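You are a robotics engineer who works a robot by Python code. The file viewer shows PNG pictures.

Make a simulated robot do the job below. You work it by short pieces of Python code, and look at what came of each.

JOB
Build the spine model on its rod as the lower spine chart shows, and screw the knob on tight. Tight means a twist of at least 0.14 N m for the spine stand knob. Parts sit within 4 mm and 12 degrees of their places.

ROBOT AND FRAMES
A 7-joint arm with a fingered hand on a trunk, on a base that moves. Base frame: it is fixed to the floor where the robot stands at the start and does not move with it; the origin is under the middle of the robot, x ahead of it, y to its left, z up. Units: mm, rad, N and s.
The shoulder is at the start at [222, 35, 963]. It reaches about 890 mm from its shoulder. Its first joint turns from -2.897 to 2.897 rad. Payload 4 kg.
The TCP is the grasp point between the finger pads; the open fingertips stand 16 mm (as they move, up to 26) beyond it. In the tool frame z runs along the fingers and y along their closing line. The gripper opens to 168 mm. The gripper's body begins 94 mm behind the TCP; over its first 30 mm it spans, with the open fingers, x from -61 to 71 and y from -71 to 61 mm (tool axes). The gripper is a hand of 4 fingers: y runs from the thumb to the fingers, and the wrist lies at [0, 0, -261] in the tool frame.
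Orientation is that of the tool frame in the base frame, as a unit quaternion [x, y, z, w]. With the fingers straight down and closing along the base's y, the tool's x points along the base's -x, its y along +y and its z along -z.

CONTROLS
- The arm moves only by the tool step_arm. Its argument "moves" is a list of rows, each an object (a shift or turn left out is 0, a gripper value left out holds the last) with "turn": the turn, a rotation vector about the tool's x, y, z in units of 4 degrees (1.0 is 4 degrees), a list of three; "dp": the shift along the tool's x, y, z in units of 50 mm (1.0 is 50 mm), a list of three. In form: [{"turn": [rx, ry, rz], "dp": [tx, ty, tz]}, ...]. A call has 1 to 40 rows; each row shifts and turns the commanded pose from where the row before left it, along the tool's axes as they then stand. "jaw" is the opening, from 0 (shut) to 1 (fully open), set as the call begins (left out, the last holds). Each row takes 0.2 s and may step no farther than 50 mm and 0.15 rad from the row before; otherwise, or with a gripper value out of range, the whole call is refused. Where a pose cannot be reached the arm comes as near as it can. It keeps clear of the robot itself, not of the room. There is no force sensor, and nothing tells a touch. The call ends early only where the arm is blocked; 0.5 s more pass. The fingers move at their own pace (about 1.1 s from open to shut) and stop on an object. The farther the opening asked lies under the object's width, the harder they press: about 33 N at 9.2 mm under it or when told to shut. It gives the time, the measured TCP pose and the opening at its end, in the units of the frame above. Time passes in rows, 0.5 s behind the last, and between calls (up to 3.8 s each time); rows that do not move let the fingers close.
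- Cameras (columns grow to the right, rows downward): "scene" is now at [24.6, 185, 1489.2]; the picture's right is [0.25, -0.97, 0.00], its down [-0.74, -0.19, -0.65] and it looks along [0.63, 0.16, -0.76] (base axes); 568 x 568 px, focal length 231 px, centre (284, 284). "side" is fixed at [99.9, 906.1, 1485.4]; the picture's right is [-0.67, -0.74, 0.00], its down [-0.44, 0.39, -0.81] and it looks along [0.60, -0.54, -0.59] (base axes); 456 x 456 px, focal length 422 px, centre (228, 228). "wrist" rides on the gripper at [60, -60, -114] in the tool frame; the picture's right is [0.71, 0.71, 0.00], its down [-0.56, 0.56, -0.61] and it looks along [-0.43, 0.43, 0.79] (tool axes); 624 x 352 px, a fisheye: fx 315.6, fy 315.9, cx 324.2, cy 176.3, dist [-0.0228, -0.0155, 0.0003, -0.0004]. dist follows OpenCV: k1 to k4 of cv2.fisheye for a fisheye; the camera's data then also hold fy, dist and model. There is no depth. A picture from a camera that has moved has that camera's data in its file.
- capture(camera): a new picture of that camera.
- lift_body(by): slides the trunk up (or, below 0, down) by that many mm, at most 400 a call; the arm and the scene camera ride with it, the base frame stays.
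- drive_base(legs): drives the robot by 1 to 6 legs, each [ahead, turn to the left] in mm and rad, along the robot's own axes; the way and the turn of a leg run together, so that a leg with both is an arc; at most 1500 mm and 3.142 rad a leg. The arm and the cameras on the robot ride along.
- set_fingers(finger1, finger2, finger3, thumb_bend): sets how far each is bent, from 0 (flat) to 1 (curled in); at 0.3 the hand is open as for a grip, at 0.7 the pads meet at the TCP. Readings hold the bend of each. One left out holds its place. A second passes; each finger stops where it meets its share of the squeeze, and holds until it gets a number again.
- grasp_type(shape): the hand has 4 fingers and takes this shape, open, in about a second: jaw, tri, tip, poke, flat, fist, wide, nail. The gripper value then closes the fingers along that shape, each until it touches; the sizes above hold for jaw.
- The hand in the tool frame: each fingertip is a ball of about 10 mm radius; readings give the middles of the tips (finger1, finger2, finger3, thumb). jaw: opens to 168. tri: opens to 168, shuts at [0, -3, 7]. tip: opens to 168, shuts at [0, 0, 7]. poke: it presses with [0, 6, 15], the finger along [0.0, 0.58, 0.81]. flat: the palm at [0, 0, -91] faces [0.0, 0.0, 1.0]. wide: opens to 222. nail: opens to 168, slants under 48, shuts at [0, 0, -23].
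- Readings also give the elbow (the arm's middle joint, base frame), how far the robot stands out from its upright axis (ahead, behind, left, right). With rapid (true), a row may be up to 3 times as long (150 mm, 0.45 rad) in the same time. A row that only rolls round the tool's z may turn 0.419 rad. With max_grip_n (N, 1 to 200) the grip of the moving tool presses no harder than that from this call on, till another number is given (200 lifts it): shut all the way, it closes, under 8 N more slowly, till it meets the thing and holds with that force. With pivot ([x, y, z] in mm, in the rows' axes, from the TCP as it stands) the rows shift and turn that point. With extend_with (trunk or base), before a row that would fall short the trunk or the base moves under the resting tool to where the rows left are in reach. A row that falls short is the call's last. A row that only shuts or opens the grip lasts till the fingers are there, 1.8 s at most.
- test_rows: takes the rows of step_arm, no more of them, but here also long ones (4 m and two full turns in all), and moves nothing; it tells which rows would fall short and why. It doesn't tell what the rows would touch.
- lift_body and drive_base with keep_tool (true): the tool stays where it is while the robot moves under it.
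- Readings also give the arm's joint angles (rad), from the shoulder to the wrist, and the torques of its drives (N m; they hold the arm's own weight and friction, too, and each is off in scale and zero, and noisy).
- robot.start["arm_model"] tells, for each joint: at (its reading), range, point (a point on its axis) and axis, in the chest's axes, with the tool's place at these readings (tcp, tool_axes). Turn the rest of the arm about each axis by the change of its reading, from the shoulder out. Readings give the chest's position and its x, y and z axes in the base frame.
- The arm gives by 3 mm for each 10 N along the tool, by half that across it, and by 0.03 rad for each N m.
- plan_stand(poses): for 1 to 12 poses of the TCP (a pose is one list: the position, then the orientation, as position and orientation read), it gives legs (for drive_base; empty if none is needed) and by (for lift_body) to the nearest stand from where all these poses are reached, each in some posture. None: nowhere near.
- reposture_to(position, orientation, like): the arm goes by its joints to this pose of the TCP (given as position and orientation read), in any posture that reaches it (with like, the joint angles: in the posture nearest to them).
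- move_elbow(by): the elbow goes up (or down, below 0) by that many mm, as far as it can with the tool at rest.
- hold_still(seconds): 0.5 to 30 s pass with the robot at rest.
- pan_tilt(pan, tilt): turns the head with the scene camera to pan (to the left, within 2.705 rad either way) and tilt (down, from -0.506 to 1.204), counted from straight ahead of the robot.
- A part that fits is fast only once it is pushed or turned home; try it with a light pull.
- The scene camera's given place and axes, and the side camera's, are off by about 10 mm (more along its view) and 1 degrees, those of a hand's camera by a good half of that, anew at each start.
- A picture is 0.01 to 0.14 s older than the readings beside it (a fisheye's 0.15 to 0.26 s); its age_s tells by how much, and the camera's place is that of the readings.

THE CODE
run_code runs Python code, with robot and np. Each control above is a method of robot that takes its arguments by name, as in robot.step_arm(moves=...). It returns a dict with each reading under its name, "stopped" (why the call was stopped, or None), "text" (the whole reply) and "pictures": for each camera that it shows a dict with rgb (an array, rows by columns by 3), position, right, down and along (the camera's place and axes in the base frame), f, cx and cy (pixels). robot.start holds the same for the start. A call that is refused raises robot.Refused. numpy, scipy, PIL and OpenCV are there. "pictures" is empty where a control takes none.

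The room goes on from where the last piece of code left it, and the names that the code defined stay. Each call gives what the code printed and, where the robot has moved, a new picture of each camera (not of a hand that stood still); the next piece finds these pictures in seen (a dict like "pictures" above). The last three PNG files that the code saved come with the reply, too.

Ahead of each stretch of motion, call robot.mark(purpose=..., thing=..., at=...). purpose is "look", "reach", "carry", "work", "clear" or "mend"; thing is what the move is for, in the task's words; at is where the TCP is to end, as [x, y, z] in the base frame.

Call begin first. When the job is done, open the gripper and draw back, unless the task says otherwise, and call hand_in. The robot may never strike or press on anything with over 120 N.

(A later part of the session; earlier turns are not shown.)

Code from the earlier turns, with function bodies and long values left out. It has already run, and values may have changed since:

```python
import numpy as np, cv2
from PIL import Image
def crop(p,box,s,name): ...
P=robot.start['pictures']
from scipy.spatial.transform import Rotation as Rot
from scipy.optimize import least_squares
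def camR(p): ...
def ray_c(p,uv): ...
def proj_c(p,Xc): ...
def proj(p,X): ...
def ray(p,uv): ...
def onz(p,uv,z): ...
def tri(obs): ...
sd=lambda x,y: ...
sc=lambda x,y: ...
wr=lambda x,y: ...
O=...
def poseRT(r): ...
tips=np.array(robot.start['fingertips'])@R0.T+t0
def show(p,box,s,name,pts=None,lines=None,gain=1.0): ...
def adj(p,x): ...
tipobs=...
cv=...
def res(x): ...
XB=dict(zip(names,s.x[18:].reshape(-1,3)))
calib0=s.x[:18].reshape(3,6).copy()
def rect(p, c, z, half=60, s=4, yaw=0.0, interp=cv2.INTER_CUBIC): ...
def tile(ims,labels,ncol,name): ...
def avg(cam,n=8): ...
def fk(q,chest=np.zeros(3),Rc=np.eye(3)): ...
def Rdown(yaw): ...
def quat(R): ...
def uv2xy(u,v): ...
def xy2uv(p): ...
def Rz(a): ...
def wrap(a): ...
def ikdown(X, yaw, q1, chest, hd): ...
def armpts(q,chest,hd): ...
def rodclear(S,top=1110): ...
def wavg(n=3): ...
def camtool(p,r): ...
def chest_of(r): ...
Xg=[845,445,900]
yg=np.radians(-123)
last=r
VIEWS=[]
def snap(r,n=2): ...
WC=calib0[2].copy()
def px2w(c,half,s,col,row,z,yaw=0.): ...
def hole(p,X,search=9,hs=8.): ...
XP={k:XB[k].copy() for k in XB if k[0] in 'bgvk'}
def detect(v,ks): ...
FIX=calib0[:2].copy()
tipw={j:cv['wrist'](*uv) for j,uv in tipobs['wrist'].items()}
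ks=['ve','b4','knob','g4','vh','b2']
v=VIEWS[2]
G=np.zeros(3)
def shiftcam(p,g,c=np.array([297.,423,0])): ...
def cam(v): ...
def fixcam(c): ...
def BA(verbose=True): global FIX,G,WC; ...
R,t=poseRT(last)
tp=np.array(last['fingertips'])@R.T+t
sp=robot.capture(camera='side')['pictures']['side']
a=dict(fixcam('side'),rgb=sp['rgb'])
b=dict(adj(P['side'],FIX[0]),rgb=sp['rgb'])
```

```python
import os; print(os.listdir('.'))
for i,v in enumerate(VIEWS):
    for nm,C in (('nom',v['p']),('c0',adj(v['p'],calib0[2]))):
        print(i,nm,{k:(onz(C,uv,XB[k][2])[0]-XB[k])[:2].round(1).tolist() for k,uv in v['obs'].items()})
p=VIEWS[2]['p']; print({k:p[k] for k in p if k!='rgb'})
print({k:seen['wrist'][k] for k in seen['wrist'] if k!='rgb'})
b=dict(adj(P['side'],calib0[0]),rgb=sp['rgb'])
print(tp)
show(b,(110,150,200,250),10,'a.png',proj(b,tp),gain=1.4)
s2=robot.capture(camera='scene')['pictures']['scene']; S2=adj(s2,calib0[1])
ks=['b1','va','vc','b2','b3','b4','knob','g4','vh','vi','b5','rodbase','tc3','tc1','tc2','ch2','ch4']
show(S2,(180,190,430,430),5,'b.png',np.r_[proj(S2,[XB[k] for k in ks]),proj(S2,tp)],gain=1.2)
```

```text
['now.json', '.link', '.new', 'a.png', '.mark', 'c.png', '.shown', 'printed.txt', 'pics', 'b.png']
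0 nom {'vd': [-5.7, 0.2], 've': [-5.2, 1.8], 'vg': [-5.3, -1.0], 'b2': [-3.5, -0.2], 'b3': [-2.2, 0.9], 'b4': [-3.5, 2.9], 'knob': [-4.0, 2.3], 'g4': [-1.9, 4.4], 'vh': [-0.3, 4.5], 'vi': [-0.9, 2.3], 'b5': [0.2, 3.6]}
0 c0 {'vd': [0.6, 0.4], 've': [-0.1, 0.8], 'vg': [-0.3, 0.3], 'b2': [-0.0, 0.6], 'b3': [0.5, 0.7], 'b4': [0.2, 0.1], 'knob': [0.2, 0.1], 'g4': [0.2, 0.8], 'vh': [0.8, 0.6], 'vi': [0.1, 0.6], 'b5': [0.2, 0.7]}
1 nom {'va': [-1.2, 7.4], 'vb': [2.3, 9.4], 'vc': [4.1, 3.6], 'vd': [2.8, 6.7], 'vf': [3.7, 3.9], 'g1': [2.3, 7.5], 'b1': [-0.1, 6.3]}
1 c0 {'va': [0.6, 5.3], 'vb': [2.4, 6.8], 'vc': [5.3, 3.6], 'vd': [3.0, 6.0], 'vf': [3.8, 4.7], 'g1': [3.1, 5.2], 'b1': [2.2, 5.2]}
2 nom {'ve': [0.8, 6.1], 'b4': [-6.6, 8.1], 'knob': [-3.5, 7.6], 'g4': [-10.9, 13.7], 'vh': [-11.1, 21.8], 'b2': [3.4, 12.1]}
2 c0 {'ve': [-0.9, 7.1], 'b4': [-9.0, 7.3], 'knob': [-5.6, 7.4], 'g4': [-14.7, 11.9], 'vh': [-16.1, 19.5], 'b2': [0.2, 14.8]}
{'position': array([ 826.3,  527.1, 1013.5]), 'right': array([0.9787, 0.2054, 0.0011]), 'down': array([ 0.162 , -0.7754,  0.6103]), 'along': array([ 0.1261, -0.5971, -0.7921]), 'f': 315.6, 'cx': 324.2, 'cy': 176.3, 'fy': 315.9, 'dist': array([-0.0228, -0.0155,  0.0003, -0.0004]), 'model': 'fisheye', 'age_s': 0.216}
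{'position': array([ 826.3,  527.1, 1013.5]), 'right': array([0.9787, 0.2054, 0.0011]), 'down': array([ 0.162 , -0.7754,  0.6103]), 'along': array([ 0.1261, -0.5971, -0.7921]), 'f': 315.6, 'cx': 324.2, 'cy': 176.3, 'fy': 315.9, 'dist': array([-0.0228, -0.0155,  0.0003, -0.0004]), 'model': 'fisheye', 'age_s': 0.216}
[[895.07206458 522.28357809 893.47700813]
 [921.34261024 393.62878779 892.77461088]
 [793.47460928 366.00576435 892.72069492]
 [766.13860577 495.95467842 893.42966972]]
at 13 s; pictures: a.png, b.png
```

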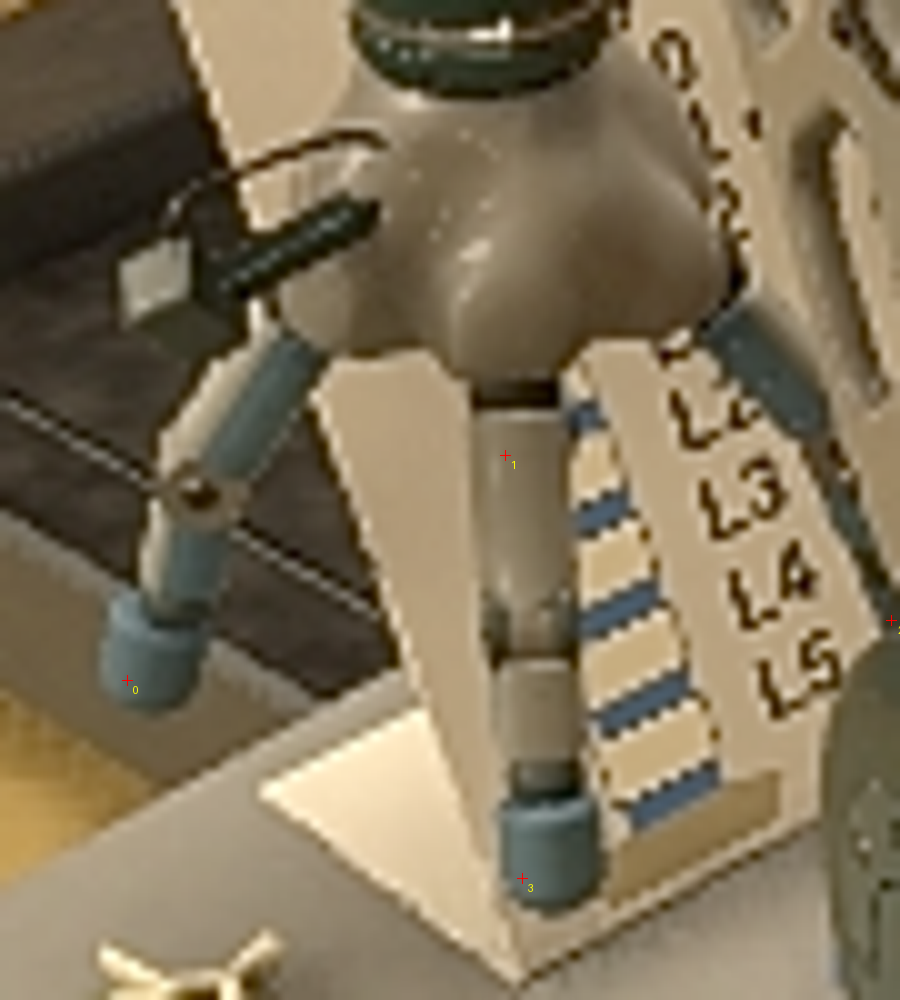

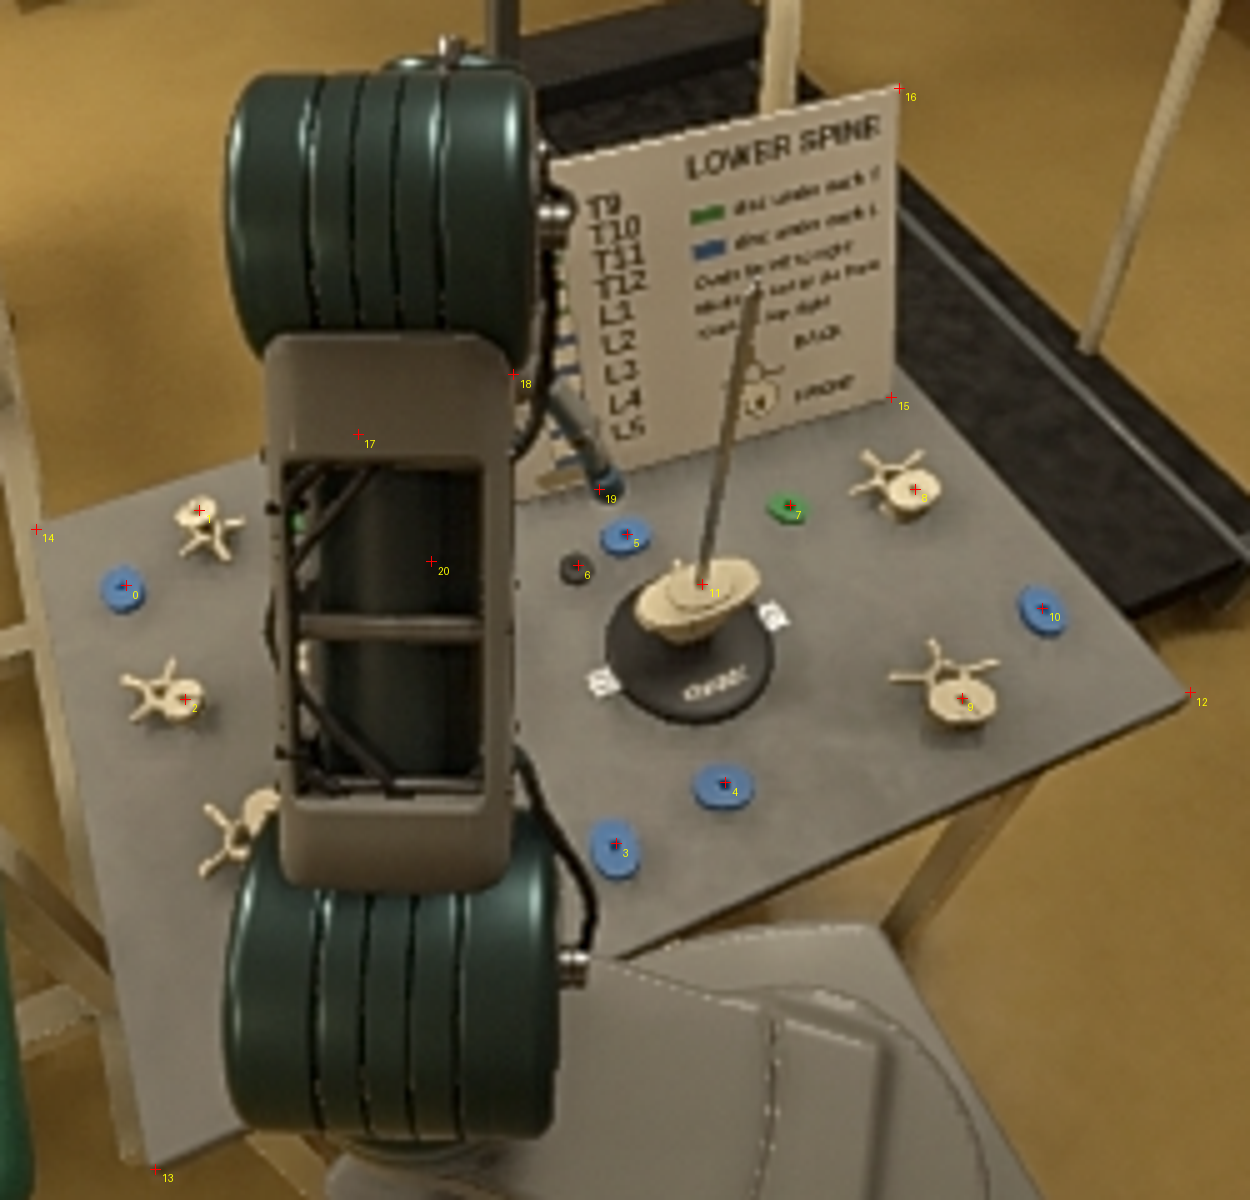

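```python
for i,v in enumerate(VIEWS):
    ks=list(v['obs']); X=np.array([XB[k] for k in ks]); U=np.array([v['obs'][k] for k in ks])
    s=least_squares(lambda x:(proj(adj(v['p'],x),X)-U).ravel(),np.zeros(6),x_scale='jac')
    sd_=np.sqrt(np.diag(np.linalg.inv(s.jac.T@s.jac)))*0.3
    print(i,'cam frame',s.x.round(4),'sd',sd_.round(4),'rms',np.sqrt(np.mean(s.fun**2)).round(2))
    print('   world rot',(camR(v['p'])@s.x[:3]).round(4),'world shift',(camR(v['p'])@s.x[3:]).round(1))
pts,axs,tcp,Rt=fk(last['joint angles'],last['chest position'],np.array(last['chest axes']).T)
R,t=poseRT(last); print(tcp,t,Rot.from_matrix(Rt@R.T).as_rotvec())
```

```text
0 cam frame [-0.0009 -0.0017  0.0093 -2.5166 -0.7482 -3.2025] sd [0.003  0.0028 0.0015 1.8528 1.9464 0.9329] rms 0.1
   world rot [ 0.0038  0.0025 -0.0084] world shift [-0.  -3.6  2.1]
1 cam frame [ -0.0012   0.0017   0.013   -6.0627  -3.7122 -11.9368] sd [0.0065 0.0095 0.0047 6.4148 3.9694 1.3023] rms 0.41
   world rot [ 0.0067  0.0066 -0.0092] world shift [ -1.6 -11.8   7.2]
2 cam frame [-0.0072  0.0264 -0.0191 -5.7071  5.4215 -6.2056] sd [0.0023 0.0037 0.0023 1.3927 1.0338 0.7485] rms 0.4
   world rot [-0.0051 -0.0106  0.0312] world shift [-5.5 -1.7  8.2]
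[845.77075393 444.14082493 900.76914684] [843.8 444.2 899.8] [ 0.00143744 -0.00436963  0.00189444]
at 13 s; pictures: none, as the robot has not moved
```

```python
v=VIEWS[2]
for i in range(3):
    r=robot.capture(camera='wrist'); p=r['pictures']['wrist']; print(list(r.keys()),r.get('time'),p['age_s'],p['position'],p['right'])
    C=adj(p,WC+v['d']); print({k:(hole(C,XP[k],search=4)[1]-v['obs'][k]).round(2).tolist() for k in ['ve','b4','g4']})
print(sorted(os.listdir('pics'))[:60])
r=robot.test_rows(moves=[{'dp':[0,0,0]}]); print(r['text'])
r=robot.test_rows(moves=[{'dp':[70,0,0]}]); print(r['text'])
r=robot.test_rows(moves=[{'dp':[0,0,70]}]); print(r['text'])
```

```text
['stopped', 'text', 'taken', 'pictures'] None 0.216 [ 826.3  527.1 1013.5] [0.9787 0.2054 0.0011]
{'ve': [0.01, -0.0], 'b4': [0.0, -0.0], 'g4': [-0.01, 0.0]}
['stopped', 'text', 'taken', 'pictures'] None 0.216 [ 826.3  527.1 1013.5] [0.9787 0.2054 0.0011]
{'ve': [0.02, -0.0], 'b4': [0.01, -0.0], 'g4': [0.0, 0.01]}
['stopped', 'text', 'taken', 'pictures'] None 0.216 [ 826.3  527.1 1013.5] [0.9787 0.2054 0.0011]
{'ve': [0.02, 0.0], 'b4': [-0.01, -0.01], 'g4': [-0.01, 0.01]}
['000_scene.json', '000_scene.png', '000_side.json', '000_side.png', '000_wrist.json', '000_wrist.png', '001_scene.json', '001_scene.png', '001_side.json', '001_side.png', '001_wrist.json', '001_wrist.png', '002_side.json', '002_side.png', '003_side.json', '003_side.png', '004_side.json', '004_side.png', '005_side.json', '005_side.png', '006_scene.json', '006_scene.png', '007_scene.json', '007_scene.png', '008_scene.json', '008_scene.png', '009_scene.json', '009_scene.png', '010_wrist.json', '010_wrist.png', '011_wrist.json', '011_wrist.png', '012_wrist.json', '012_wrist.png', '013_wrist.json', '013_wrist.png', '016_scene.json', '016_scene.png',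 '016_side.json', '016_side.png', '016_wrist.json', '016_wrist.png', '020_scene.json', '020_scene.png', '020_side.json', '020_side.png', '020_wrist.json', '020_wrist.png', '021_wrist.json', '021_wrist.png', '022_wrist.json', '022_wrist.png', '023_wrist.json', '023_wrist.png', '024_wrist.json', '024_wrist.png', '026_scene.json', '026_scene.png', '026_side.json', '026_side.png']
every row is in reach
fingertips at the last pose, as now bent (base frame): [[896.0, 523.0, 893.0], [923.0, 394.0, 893.0], [794.0, 367.0, 893.0], [767.0, 496.0, 893.0]]
Traceback (most recent call last):
  File "code19", line 8, in <module>
    r=robot.test_rows(moves=[{'dp':[70,0,0]}]); print(r['text'])
Refused: 70 is not a number from -30 to 30
at 13 s; pictures: scene, wrist, side
```

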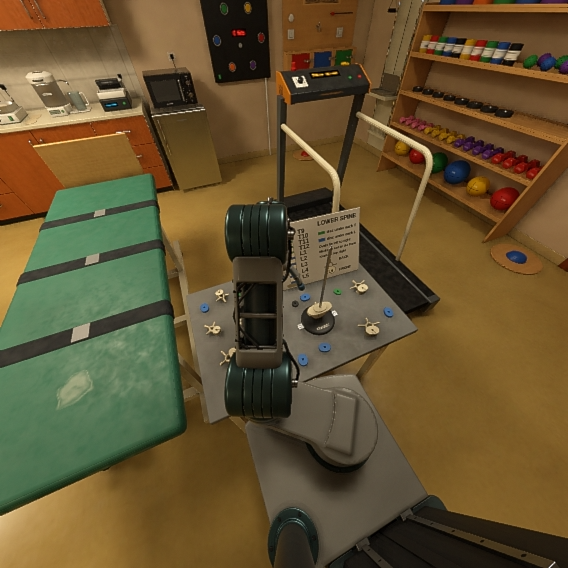

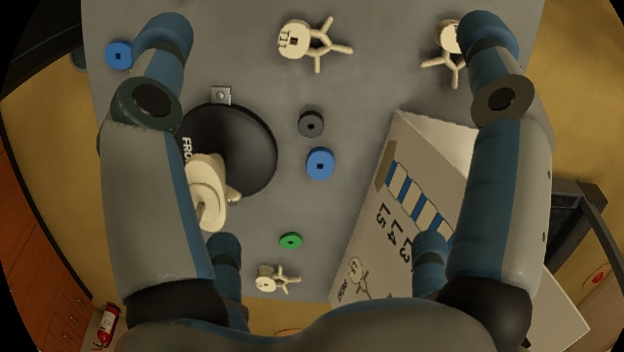

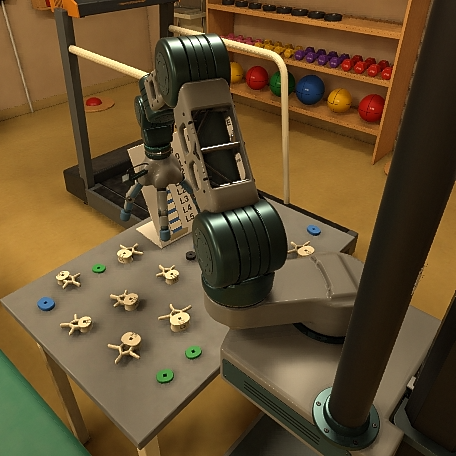

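```python
r=robot.hold_still(seconds=0.5); print(r['text']); last=r
p=robot.capture(camera='wrist')['pictures']['wrist']; print(p['age_s'],p['position'],p['right'])
C=adj(p,WC+v['d']); print({k:(hole(C,XP[k],search=12)[1]-v['obs'][k]).round(2).tolist() for k in ['ve','b4','g4','knob']})
```

```text
time: 13.4
position: [844.0, 444.6, 900.1]
orientation: [0.878, 0.478, 0.001, -0.003]
grip_width: 168.2
shape: jaw
bend: [0.3, 0.3, 0.3, 0.3]
fingertips: [[93.4, 0.2, 6.5], [0.1, 92.6, 6.7], [-93.0, 0.7, 6.9], [0.8, -93.3, 6.7]]
joint angles: [-0.869, 1.292, 0.559, 1.672, -0.007, 0.911, 0.274]
joint torques: [-0.59, 0.08, -14.26, -5.6, 0.06, -0.05, -0.05]
elbow: [609.4, 518.2, 1307.3]
trunk travel left (down, up): [-587.0, 3.0]
robot x, y, heading: [297.1, 422.9, 0.118]
stands out: [635.0, 258.0, 267.0, 267.0]
chest position: [295.4, 422.4, 1105.1]
chest axes: [[0.993, 0.1184, -0.0001], [-0.1184, 0.993, -0.0001], [0.0001, 0.0001, 1.0]]
head pan, tilt: [-0.38, 0.899]
0.19 [ 826.6  528.6 1013.2] [0.9778 0.2094 0.0023]
{'ve': [1.24, 0.67], 'b4': [5.87, 1.35], 'g4': [-0.68, -3.25], 'knob': [4.38, 1.04]}
at 13 s; pictures: scene, wrist, side
```

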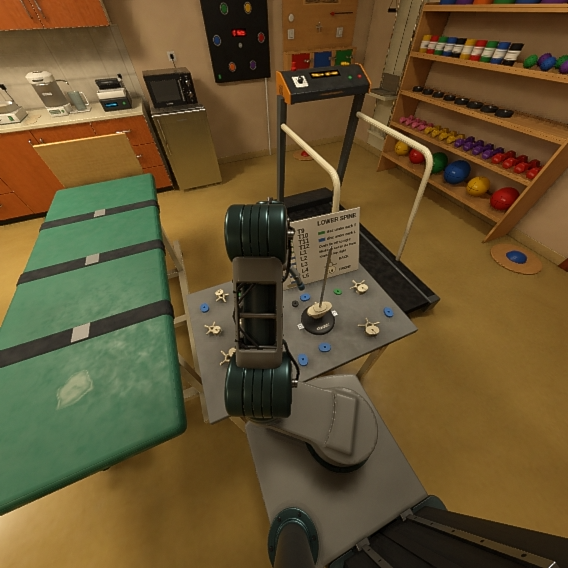

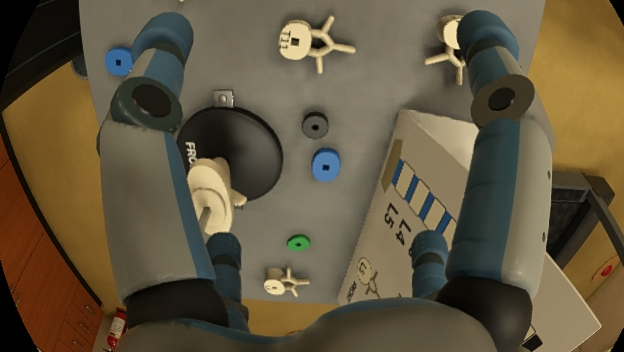

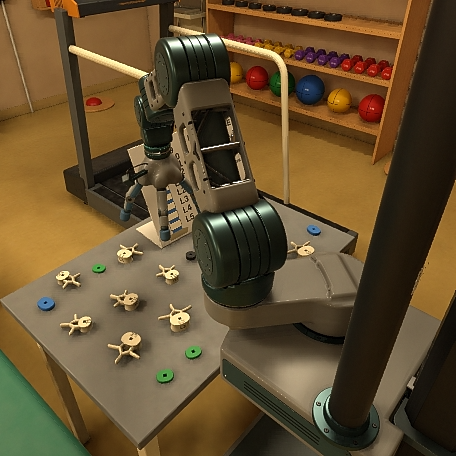

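```python
VIEWS.pop(); v=snap(last)
WC=calib0[2].copy(); G=np.zeros(3); FIX=calib0[:2].copy()
for k in XP: XP[k]=XB[k].copy()
for vv in VIEWS: vv['d']=np.zeros(6)
for k,uv in (('ve',(294.5,41.5)),('b4',(325.5,167)),('knob',(315,127)),('g4',(298.5,243.5)),('vh',(274,287)),('b2',(118,62))):
    X=onz(cam(v),uv,XP[k][2])[0]; Xh,uv2,q,sz=hole(cam(v),X,search=4); v['obs'][k]=uv2; print(k,uv,uv2.round(1),round(q,2))
import inspect
GP=np.array([0.7,0.7,0.001])
def BA(verbose=True):
    global WC,FIX,G
    vs=[v for v in VIEWS if v['obs']]; ks=list(XP); nv=len(vs)
    def res(x):
        g=x[-3:]; x=x[:-3]
        wc=x[:6]; fx=x[6:18].reshape(2,6); d=x[18:18+6*nv].reshape(nv,6); X=x[18+6*nv:].reshape(-1,3); Xd=dict(zip(ks,X))
        r=[wc[:3]/0.008,wc[3:]/4,(fx[:,:3]/0.015).ravel(),(fx[:,3:]/9).ravel(),(d[:,:3]/0.0015).ravel(),(d[:,3:]/0.6).ravel(),g/GP]
        for i,c in enumerate(['side','scene']):
            C=adj(P[c],fx[i]); kk=[k for k in ks if k in O and O[k][i] is not None and k!='rodtip']
            r.append(((proj(shiftcam(C,g),[Xd[k] for k in kk])-[O[k][i] for k in kk])/0.4).ravel())
            r.append(((proj(C,tips[list(tipobs[c])])-[cv[c](*uv) for uv in tipobs[c].values()])/0.7).ravel())
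        for i,v in enumerate(vs):
            C=adj(v['p'],wc+d[i]); kk=list(v['obs'])
            if v is VIEWS[0]:
                r.append(((proj(C,tips[list(tipw)])-list(tipw.values()))/3).ravel()); C=shiftcam(C,g)
            r.append(((proj(C,[Xd[k] for k in kk])-[v['obs'][k] for k in kk])/0.35).ravel())
            for uv in v.get('rodline',[]):
                dd=ray(C,uv)[0]; o=Xd['tip']-C['position']; r.append([(dd[0]*o[1]-dd[1]*o[0])/np.hypot(*dd[:2])/0.4])
        for gr in (['b1','b2','b3','b4','b5'],['g1','g2','g3','g4']):
            z=np.array([Xd[k][2] for k in gr]); r.append((z-z.mean())/0.1)
        return np.concatenate(r)
    x0=np.r_[WC,FIX.ravel(),np.ravel([v.get('d',np.zeros(6)) for v in vs]),np.ravel([XP[k] for k in ks]),G]
    s=least_squares(res,x0,loss='soft_l1',f_scale=2,x_scale='jac'); x=s.x
    WC=x[:6]; FIX=x[6:18].reshape(2,6); G=x[-3:]
    for i,v in enumerate(vs): v['d']=x[18+6*i:24+6*i]
    sd_=np.sqrt(np.diag(np.linalg.inv(s.jac.T@s.jac)))
    for i,k in enumerate(ks): XP[k]=x[18+6*nv+3*i:21+6*nv+3*i]
    print('cost',round(s.cost,1),'n',len(s.fun),'WC',WC.round(4),'sd',sd_[:6].round(4),'G',G.round(4))
    for i,k in enumerate(ks):
        if verbose is True or (verbose and k in verbose): print(k,XP[k].round(1),sd_[18+6*nv+3*i:21+6*nv+3*i].round(1))
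    for v in (vs if verbose is True else vs[-2:]): print(v['d'].round(4).tolist(),{k:(proj(cam(v),XP[k])[0]-uv).round(1).tolist() for k,uv in v['obs'].items()})
BA()
ks=['ve','b4','knob','g4']
tile([rect(cam(v),XP[k],XP[k][2],35,8) for k in ks],ks,2,'a.png')
```

```text
ve (294.5, 41.5) [294.5  41.3] 0.72
b4 (325.5, 167) [325.5 167.1] 0.68
knob (315, 127) [314.8 127.1] 0.79
g4 (298.5, 243.5) [298.  244.3] 0.61
vh (274, 287) [274.  287.4] 0.39
b2 (118, 62) [117.9  62.2] 0.64
cost 15.7 n 192 WC [-0.      0.0009  0.0089 -1.8393  0.9772 -4.7167] sd [0.0023 0.0024 0.003  1.1727 1.0202 1.1381] G [0.0308 0.1662 0.0001]
b1 [947.  748.9 708.9] [1.5 1.4 1.5]
va [1002.7  676.9  719.4] [1.7 1.4 2.5]
g1 [981.2 586.2 706. ] [1.3 1.2 1.7]
vb [971.1 509.  721.8] [1.5 1.1 2.6]
vc [816.7 707.3 716.9] [1.4 1.3 2.1]
vd [807.1 588.3 720. ] [1.1 1.1 2. ]
ve [813.3 457.6 719.8] [0.9 0.8 1.8]
vf [697.6 653.3 722. ] [1.3 1.2 1.9]
vg [672.3 536.2 723.2] [1.2 1.3 1.9]
g2 [579.1 645.4 706. ] [1.5 1.5 1.7]
g3 [587.9 562.9 706. ] [1.4 1.4 1.7]
b2 [608.1 413.1 708.9] [1.  1.  1.5]
b3 [629.9 317.7 708.9] [1.  1.1 1.5]
b4 [874.2 311.  708.9] [0.9 0.9 1.5]
knob [850.9 365.2 713.9] [0.9 0.9 1.7]
g4 [863.5 158.2 706. ] [1.1 1.  1.7]
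vh [837.1  51.5 724.1] [1.3 1.1 1.7]
vi [636.9 117.2 724.6] [1.1 1.  1.7]
b5 [699.8   0.5 708.9] [1.3 1.1 1.5]
[0.0009, -0.0004, 0.0002, -0.1505, -0.2056, 0.1778] {'vd': [0.1, -0.0], 've': [-0.2, 0.1], 'vg': [-0.1, 0.1], 'b2': [-0.1, -0.1], 'b3': [0.0, -0.1], 'b4': [0.1, 0.1], 'knob': [0.1, 0.0], 'g4': [0.0, -0.1], 'vh': [0.0, -0.2], 'vi': [-0.1, 0.0], 'b5': [-0.0, -0.0]}
[-0.0001, 0.0002, 0.0001, 0.0547, 0.0164, -0.1637] {'va': [-0.0, 0.2], 'vb': [-0.1, -0.2], 'vc': [0.1, 0.0], 'vd': [-0.0, -0.1], 'vf': [0.0, 0.0], 'g1': [0.1, -0.0], 'b1': [0.0, 0.1]}
[-0.0008, 0.0002, -0.0001, 0.0544, 0.2113, -0.1055] {'ve': [-0.1, 0.0], 'b4': [0.0, 0.0], 'knob': [0.0, 0.0], 'g4': [0.1, 0.0], 'vh': [-0.0, 0.1], 'b2': [0.0, -0.1]}
at 13 s; pictures: a.png
```

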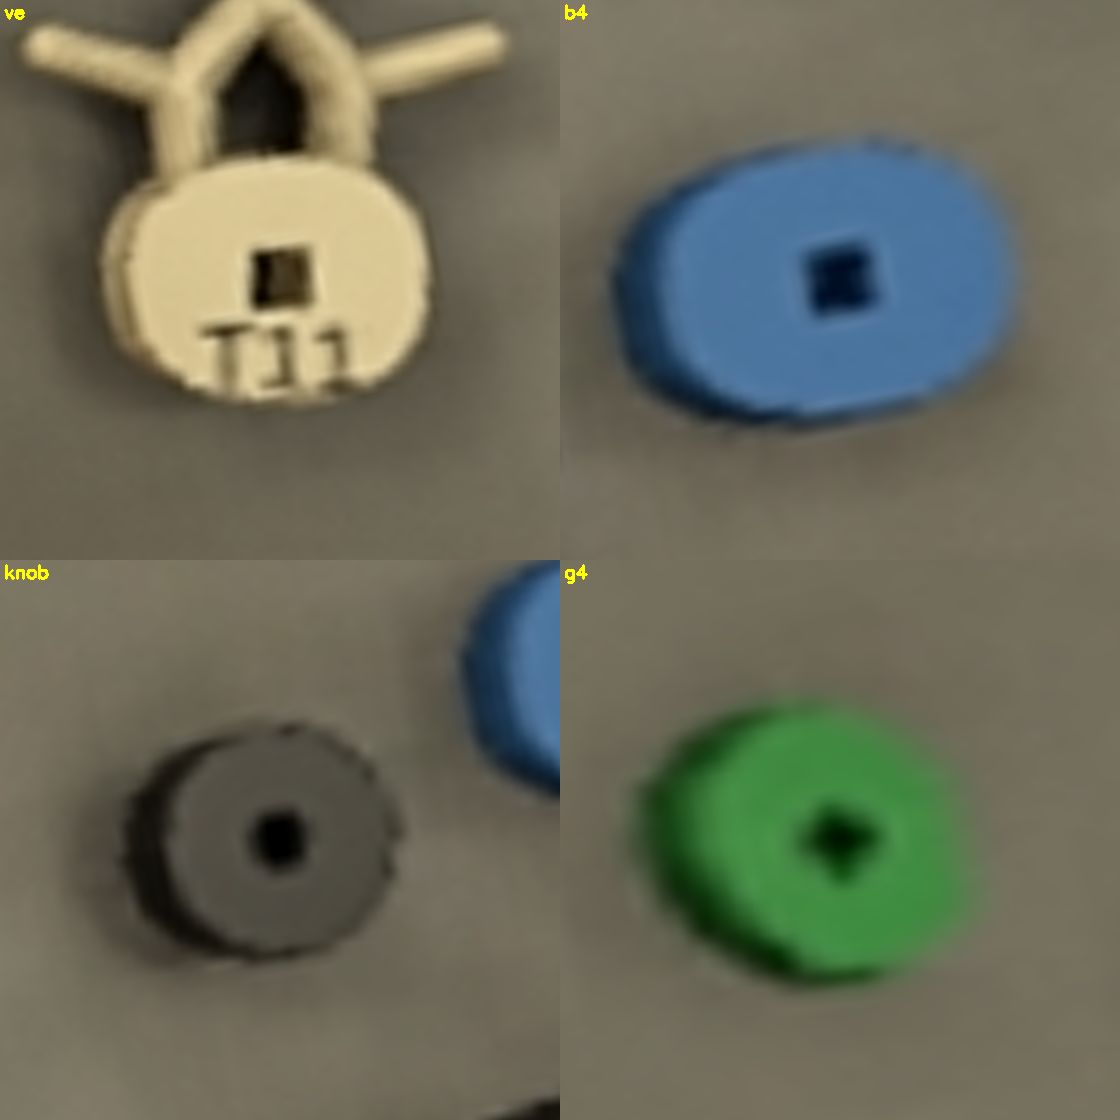

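```python
from scipy.interpolate import BSpline
CMD={'t':np.array(Xg,float),'yaw':yg,'tilt':np.zeros(3)}
def Rcmd(yaw,tilt): return Rot.from_rotvec(tilt).as_matrix()@Rdown(yaw)
def curve(ctrl,n=400):
    c=np.array(ctrl,float); k=min(3,len(c)-1)
    kn=np.r_[[0]*k,np.linspace(0,1,len(c)-k+1),[1]*k]
    return BSpline(kn,c,k)(np.linspace(0,1,n))
def plan(ctrl,yaw=None,tilt=None,vmax=46,acc=22,yspan=(0,1),wmax=0.14):
    yaw=CMD['yaw'] if yaw is None else yaw; tilt=CMD['tilt'] if tilt is None else np.array(tilt,float)
    C=curve([CMD['t']]+list(ctrl)); s=np.r_[0,np.cumsum(np.linalg.norm(np.diff(C,axis=0),axis=1))]; L=s[-1]
    dy=yaw-CMD['yaw']; ang=abs(dy)+np.linalg.norm(tilt-CMD['tilt'])
    n=1
    while True:
        w=np.minimum(np.minimum((np.arange(n)+.6)*acc,(n-np.arange(n)-.6)*acc),vmax)
        if w.sum()>=L:
            f=np.r_[0,np.cumsum(w)/w.sum()]; g=np.clip((f-yspan[0])/(yspan[1]-yspan[0]),0,1)
            if np.diff(g).max()*ang<=wmax: break
        n+=1
    pts=np.stack([np.interp(f[1:]*L,s,C[:,i]) for i in range(3)],1) if L>1e-9 else np.tile(C[-1],(n,1))
    return [(p,CMD['yaw']+dy*a,CMD['tilt']+(tilt-CMD['tilt'])*a) for p,a in zip(pts,g[1:])]
def torows(poses):
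    R=Rcmd(CMD['yaw'],CMD['tilt']); t=CMD['t']; rows=[]
    for p,y,tl in poses:
        R2=Rcmd(y,tl); rows.append({'dp':(R.T@(p-t)/50).round(5).tolist(),'turn':(Rot.from_matrix(R.T@R2).as_rotvec()/np.radians(4)).round(5).tolist()}); R,t=R2,p
    return rows
def err(r):
    R,t=poseRT(r); return (t-CMD['t']).round(1),Rot.from_matrix(R@Rcmd(CMD['yaw'],CMD['tilt']).T).as_rotvec().round(4)
def brief(r):
    ch,hd=chest_of(r)
    print('t',r['time'],'stop',r['stopped'],'pos',r['position'],'err',*err(r),'w',r['grip_width'],'\n  q',r['joint angles'],'chest z',ch[2],'rodclear',round(rodclear(armpts(r['joint angles'],ch,hd))),'\n  tips',r['fingertips'],'tq',r['joint torques'])
def run(poses,settle=1,test=True,**kw):
    global last
    poses=list(poses); poses+=[poses[-1] if poses else (CMD['t'],CMD['yaw'],CMD['tilt'])]*settle
    rows=torows(poses)
    if test:
        tx=robot.test_rows(moves=rows)['text']
        if not tx.startswith('every row'): raise RuntimeError(tx)
    r=robot.step_arm(moves=rows,**kw); last=r
    CMD.update(t=np.array(poses[-1][0],float),yaw=poses[-1][1],tilt=np.array(poses[-1][2],float))
    brief(r)
    if r['stopped']: raise RuntimeError('stopped: '+r['text'])
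    return r
ROD=np.array([752.3,297.5,797.])
h=XP['b4']; ps=plan([[h[0]-5,h[1]+30,860],[h[0],h[1],800],[h[0],h[1],768]],yaw=np.radians(-125),vmax=36,acc=16)
print(len(ps),robot.test_rows(moves=torows(ps))['text'])
r=run(ps,jaw=62/168)
v=snap(r)
```

```text
8 every row is in reach
fingertips at the last pose, as now bent (base frame): [[928.0, 387.0, 761.0], [950.0, 258.0, 761.0], [821.0, 235.0, 761.0], [798.0, 364.0, 761.0]]
t 15.7 stop None pos [873.4, 310.7, 767.6] err [-0.8 -0.3 -0.4] [ 0.0035  0.0018 -0.0022] w 59.8 
  q [-0.552, 1.19, 0.965, 1.473, -0.002, 0.707, 0.094] chest z 1105.1 rodclear 21 
  tips [[39.1, 0.8, 6.2], [0.4, 38.8, 7.1], [-39.0, -0.5, 6.5], [0.4, -39.3, 6.5]] tq [-1.04, 0.44, -16.53, -4.66, -0.02, -0.11, -0.01]
at 16 s; pictures: scene, wrist, side
```

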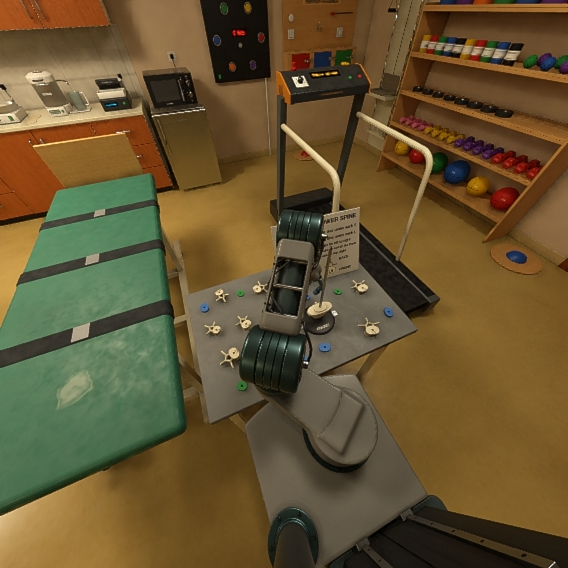

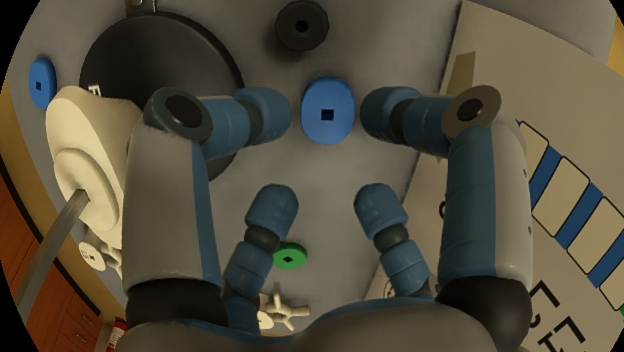

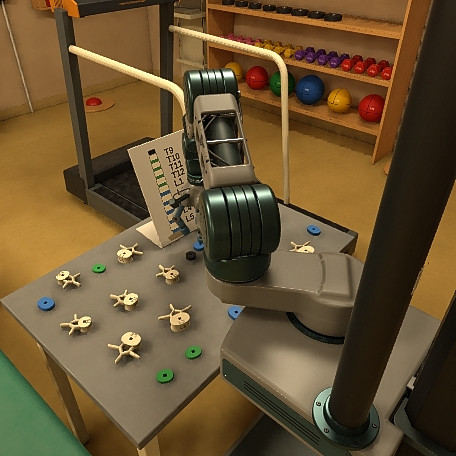

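```python
def detect(v,ks,search=5,qmin=0.3):
    for k in ks:
        try: Xh,uv,q,sz=hole(cam(v),XP[k],search=search)
        except Exception as e: print(k,'fail',end=' | '); continue
        if q>qmin and 5<sz<8.5: v['obs'][k]=uv
        else: print('REJ',end=' ')
        print(k,(Xh-XP[k])[:2].round(1),round(q,2),round(sz,1),end=' | ')
    print()
detect(v,['b4','knob','g4','b3','vi'])
BA(['b4','knob','g4','ve'])
print(camtool(v['p'],last)[0],camtool(cam(v),last)[0])
tile([rect(cam(v),XP[k],XP[k][2],30,10) for k in ['b4','knob']],['b4','knob'],2,'a.png')
R,t=poseRT(last); tp=np.array(last['fingertips'])@R.T+t
def sphere_outline(p,c,r):
    d=c-p['position']; D=np.linalg.norm(d); d=d/D; a=np.cross(d,[0.3,0.5,0.8]); a/=np.linalg.norm(a); b=np.cross(d,a); th=np.linspace(0,2*np.pi,40)
    return proj(p,c+r/np.sqrt(1-(r/D)**2)*(np.outer(np.cos(th),a)+np.outer(np.sin(th),b)))
show(v['p'],(200,50,460,260),5,'b.png',proj(cam(v),tp),[sphere_outline(cam(v),c,9.5) for c in tp],gain=1.5)
```

```text
b4 [-0.6 -2.6] 0.75 7.5 | knob [-0.7 -2.1] 0.6 6.1 | g4 [-0.9 -4.2] 0.77 7.1 | b3 [-2.8 -2.6] 0.6 7.5 | vi [-3.6 -5.7] 0.51 6.8 | 
cost 18.4 n 208 WC [-0.0005  0.0005  0.01   -1.8196  0.3358 -4.6502] sd [0.0021 0.0022 0.0027 1.0315 0.9576 1.0562] G [-0.0166  0.163   0.0001]
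ve [813.1 457.1 720.5] [0.8 0.8 1.6]
b4 [873.7 310.4 709.6] [0.8 0.8 1.3]
knob [850.5 364.6 714.5] [0.8 0.8 1.5]
g4 [862.6 157.8 707. ] [0.9 0.9 1.4]
[-0.0022, -0.0004, -0.0001, -0.1845, 0.8459, -0.0588] {'ve': [-0.1, 0.0], 'b4': [0.0, 0.1], 'knob': [0.1, 0.1], 'g4': [-0.0, 0.0], 'vh': [-0.0, 0.1], 'b2': [-0.0, -0.0]}
[0.0009, 0.0005, 0.0003, 0.2778, -0.7212, -0.0267] {'b4': [0.0, -0.0], 'knob': [-0.0, -0.0], 'g4': [0.1, -0.0], 'b3': [0.0, -0.0], 'vi': [-0.0, -0.1]}
[  60.12762267  -60.53650528 -115.27536823] [  61.28835774  -63.87480194 -118.72611495]
at 16 s; pictures: a.png, b.png
```

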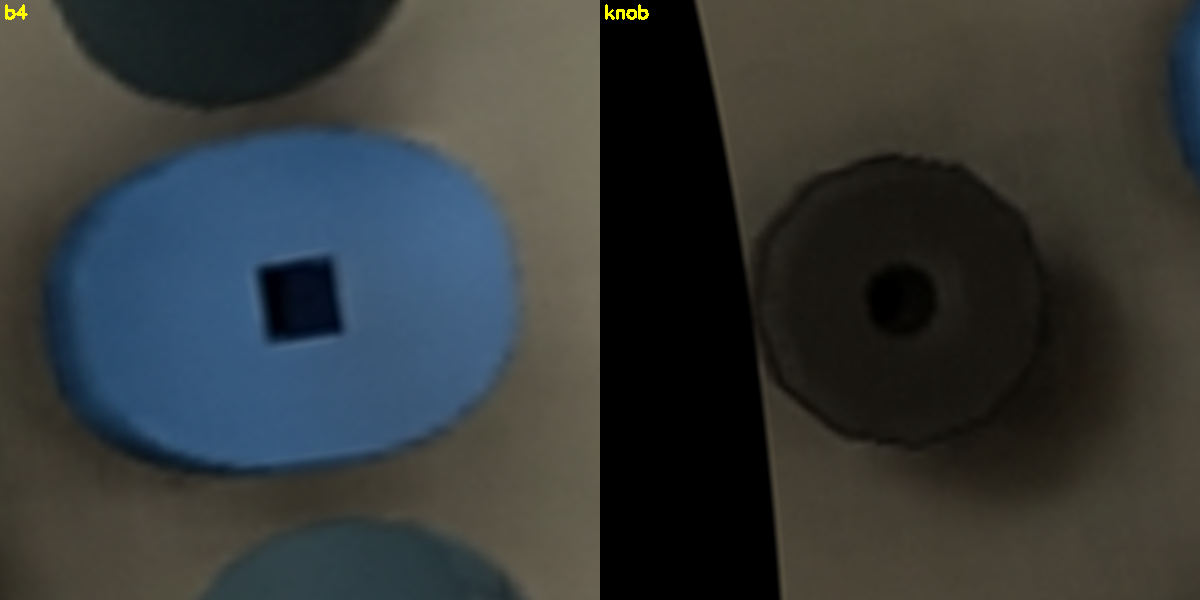

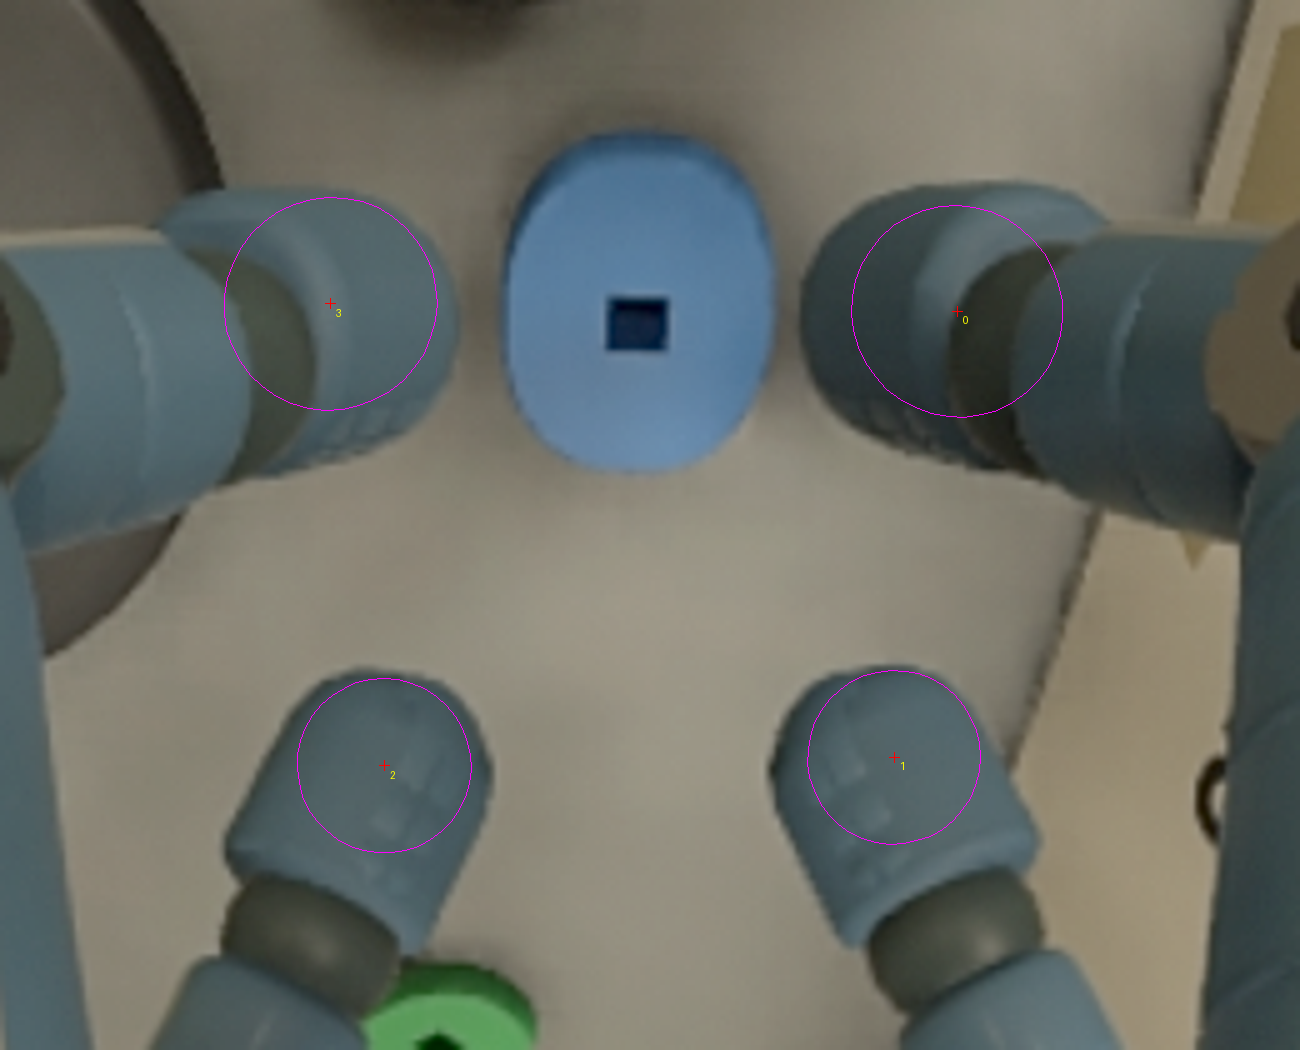

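```python
h=XP['b4']
r=run(plan([[h[0]+.3,h[1]+.2,717.5]],yaw=np.radians(9-135),vmax=22,acc=12),settle=0)
r=run([],settle=1,test=False,jaw=0,max_grip_n=10)
v=snap(r); show(v['p'],(200,70,460,290),5,'a.png',gain=1.4)
```

```text
t 17.3 stop None pos [872.8, 308.8, 725.2] err [-1.2 -1.8  7.7] [-0.0188  0.0061 -0.0071] w 61.7 
  q [-0.559, 1.185, 1.094, 1.407, 0.026, 0.639, 0.112] chest z 1104.7 rodclear 24 
  tips [[39.5, -0.3, 7.1], [0.2, 39.9, 7.8], [-37.8, 0.4, 5.2], [0.4, -39.3, 6.5]] tq [-1.2, -1.02, -8.2, -1.96, -1.07, -0.86, -0.07]
t 22.4 stop None pos [872.6, 308.0, 723.5] err [-1.4 -2.6  6. ] [-0.0188  0.0061 -0.0044] w 10.4 
  q [-0.557, 1.185, 1.096, 1.405, 0.023, 0.635, 0.11] chest z 1104.6 rodclear 23 
  tips [[10.3, 0.1, 7.2], [0.2, 8.1, 7.7], [-36.9, -0.3, 2.6], [-0.3, -8.8, 6.1]] tq [-2.03, -1.21, -9.63, -1.67, -1.35, -0.29, -0.03]
at 23 s; pictures: scene, wrist, side, a.png
```

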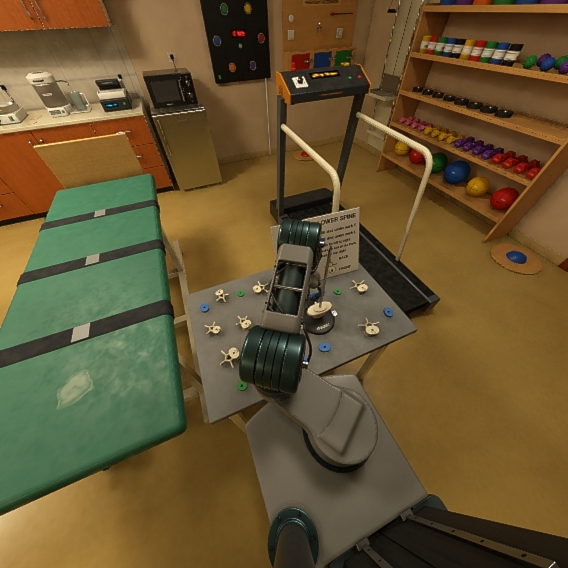

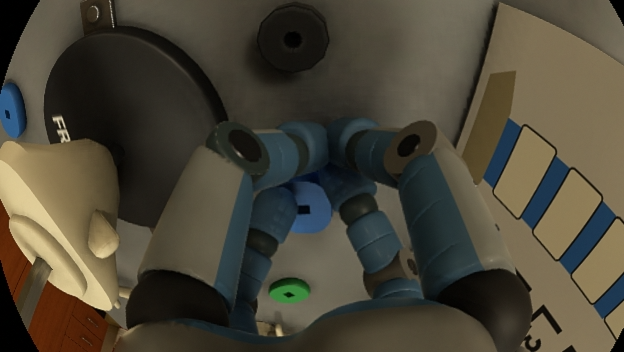

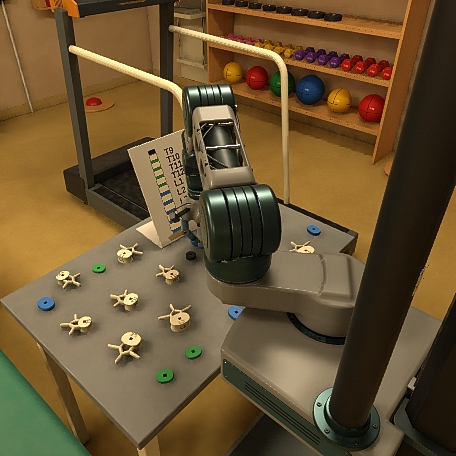

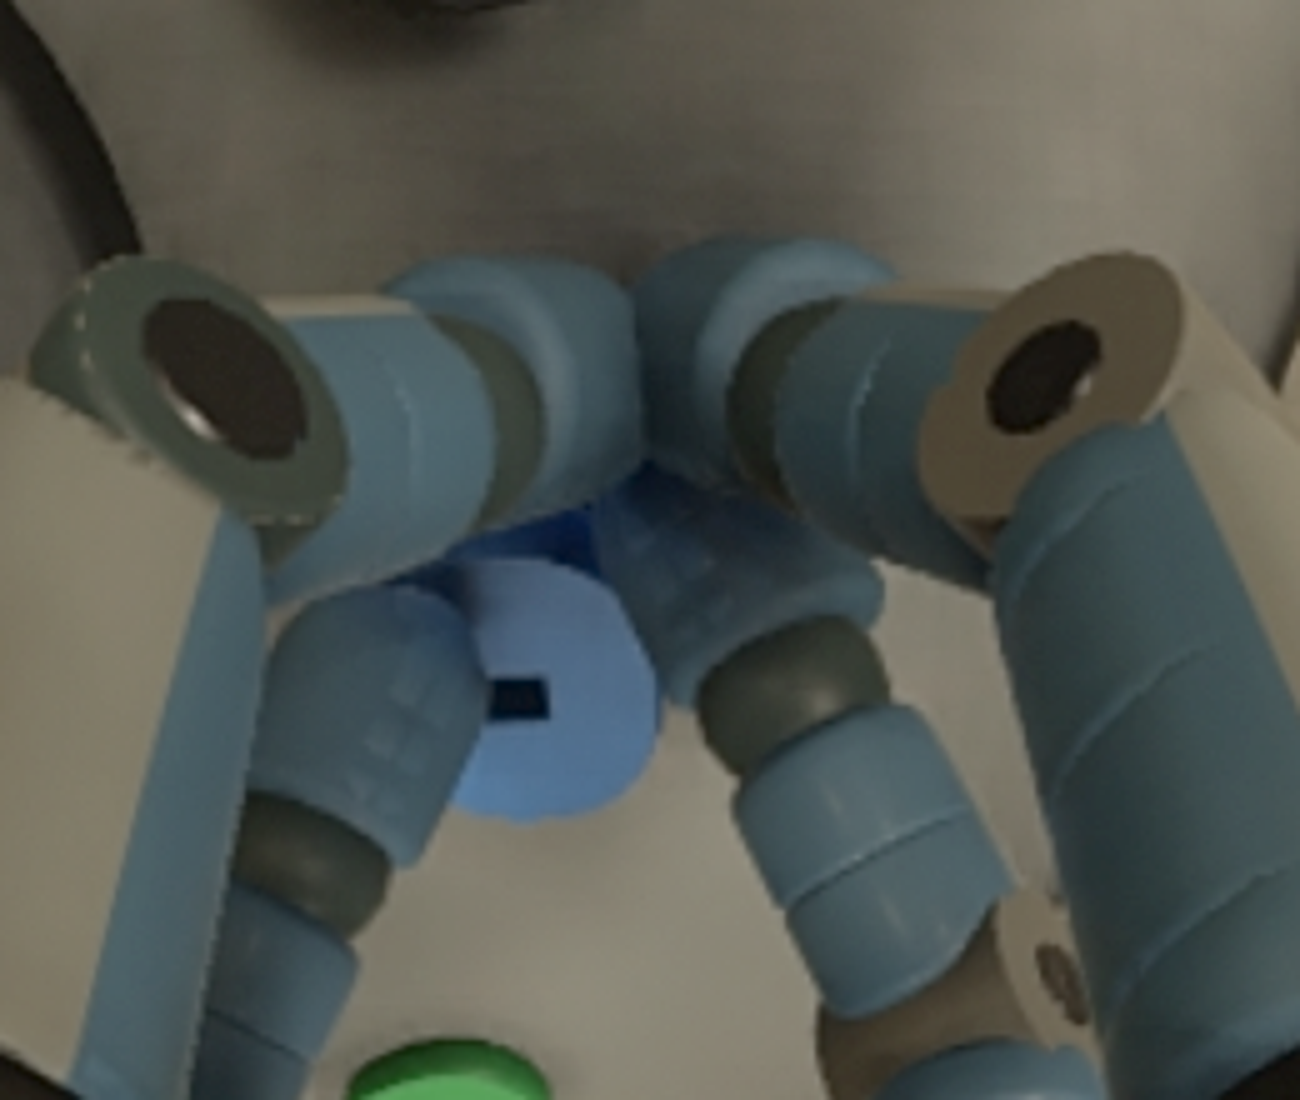

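```python
fs=sorted(f for f in os.listdir('pics') if f.endswith('wrist.png')); print(fs[-10:])
import json
ims=[]
for f in fs[-10:]:
    j=json.load(open('pics/'+f.replace('.png','.json'))); print(f,j.get('position'),j.get('age_s'))
```

```text
['037_wrist.png', '038_wrist.png', '039_wrist.png', '040_wrist.png', '044_wrist.png', '045_wrist.png', '046_wrist.png', '050_wrist.png', '051_wrist.png', '052_wrist.png']
037_wrist.png [826.6, 528.6, 1013.2] 0.19
038_wrist.png [826.6, 528.6, 1013.2] 0.19
039_wrist.png [826.6, 528.6, 1013.2] 0.19
040_wrist.png [826.6, 528.6, 1013.2] 0.19
044_wrist.png [858.7, 394.3, 883.2] 0.218
045_wrist.png [858.7, 394.3, 883.2] 0.218
046_wrist.png [858.7, 394.3, 883.2] 0.218
050_wrist.png [861.0, 395.6, 835.6] 0.213
051_wrist.png [861.0, 395.6, 835.6] 0.223
052_wrist.png [861.0, 395.6, 835.6] 0.199
at 23 s; pictures: none, as the robot has not moved
```

```python
print(last['text']); print(last['pictures'].keys())
v=VIEWS[-1]
detect(v,['knob','g4','b3'])
BA(['b4','knob','g4','ve'])
print(onz(cam(v),(303.5,209.3),XP['b4'][2]))
R,t=poseRT(last); tp=np.array(last['fingertips'])@R.T+t; print(tp)
Image.fromarray(rect(cam(v),[865,290],XP['b4'][2],90,6)).save('a.png')
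show(v['p'],(0,0,624,352),2.5,'b.png',proj(cam(v),tp),[sphere_outline(cam(v),c,9.5) for c in tp],gain=1.5)
show(seen['side'],(150,170,230,270),12,'c.png',proj(fixcam('side'),tp),gain=1.5)
```

```text
time: 22.4
position: [872.6, 308.0, 723.5]
orientation: [0.892, 0.452, -0.007, 0.007]
grip_width: 10.4
shape: jaw
bend: [0.69, 0.7, 0.58, 0.7]
fingertips: [[10.3, 0.1, 7.2], [0.2, 8.1, 7.7], [-36.9, -0.3, 2.6], [-0.3, -8.8, 6.1]]
joint angles: [-0.557, 1.185, 1.096, 1.405, 0.023, 0.635, 0.11]
joint torques: [-2.03, -1.21, -9.63, -1.67, -1.35, -0.29, -0.03]
elbow: [700.3, 413.0, 1188.6]
joints allow a turn about the tool's z of: [2.793, -3.142]
trunk travel left (down, up): [-587.0, 3.0]
robot x, y, heading: [297.1, 422.9, 0.118]
stands out: [621.0, 258.0, 267.0, 267.0]
chest position: [294.1, 423.5, 1104.6]
chest axes: [[0.993, 0.1184, 0.0011], [-0.1184, 0.993, -0.0003], [-0.0012, 0.0002, 1.0]]
head pan, tilt: [-0.38, 0.899]
dict_keys([])
knob [0.1 1.1] 0.59 6.1 | g4 [-0.1  3.8] 0.7 7.0 | b3 [2.7 1.9] 0.59 7.3 | 
cost 19.9 n 220 WC [ 0.      0.0007  0.0097 -1.7391  0.6805 -4.8032] sd [0.0021 0.0021 0.0026 0.9743 0.9364 1.0404] G [-0.0696  0.1158  0.    ]
ve [813.1 457.3 719.8] [0.8 0.8 1.5]
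b4 [873.9 310.5 709. ] [0.7 0.7 1.2]
knob [850.6 364.8 713.9] [0.7 0.7 1.4]
g4 [862.8 157.8 706.2] [0.8 0.9 1.3]
[0.0014, 0.0007, 0.0007, 0.3279, -1.2468, 0.1984] {'b4': [0.0, -0.0], 'knob': [-0.0, 0.0], 'g4': [0.1, -0.1], 'b3': [0.1, -0.1], 'vi': [-0.0, -0.0]}
[-0.0008, -0.0001, -0.0005, -0.0367, 0.5605, -0.2794] {'knob': [0.0, -0.0], 'g4': [0.0, 0.1], 'b3': [-0.0, 0.1]}
[[865.57944884 265.98206028 709.01229946]]
[[878.72689822 316.10943458 716.10823506]
 [879.20277882 303.22666984 715.84763886]
 [850.52231733 278.37907838 721.59292627]
 [865.28859775 312.8469895  717.35263553]]
at 23 s; pictures: a.png, b.png, c.png
```

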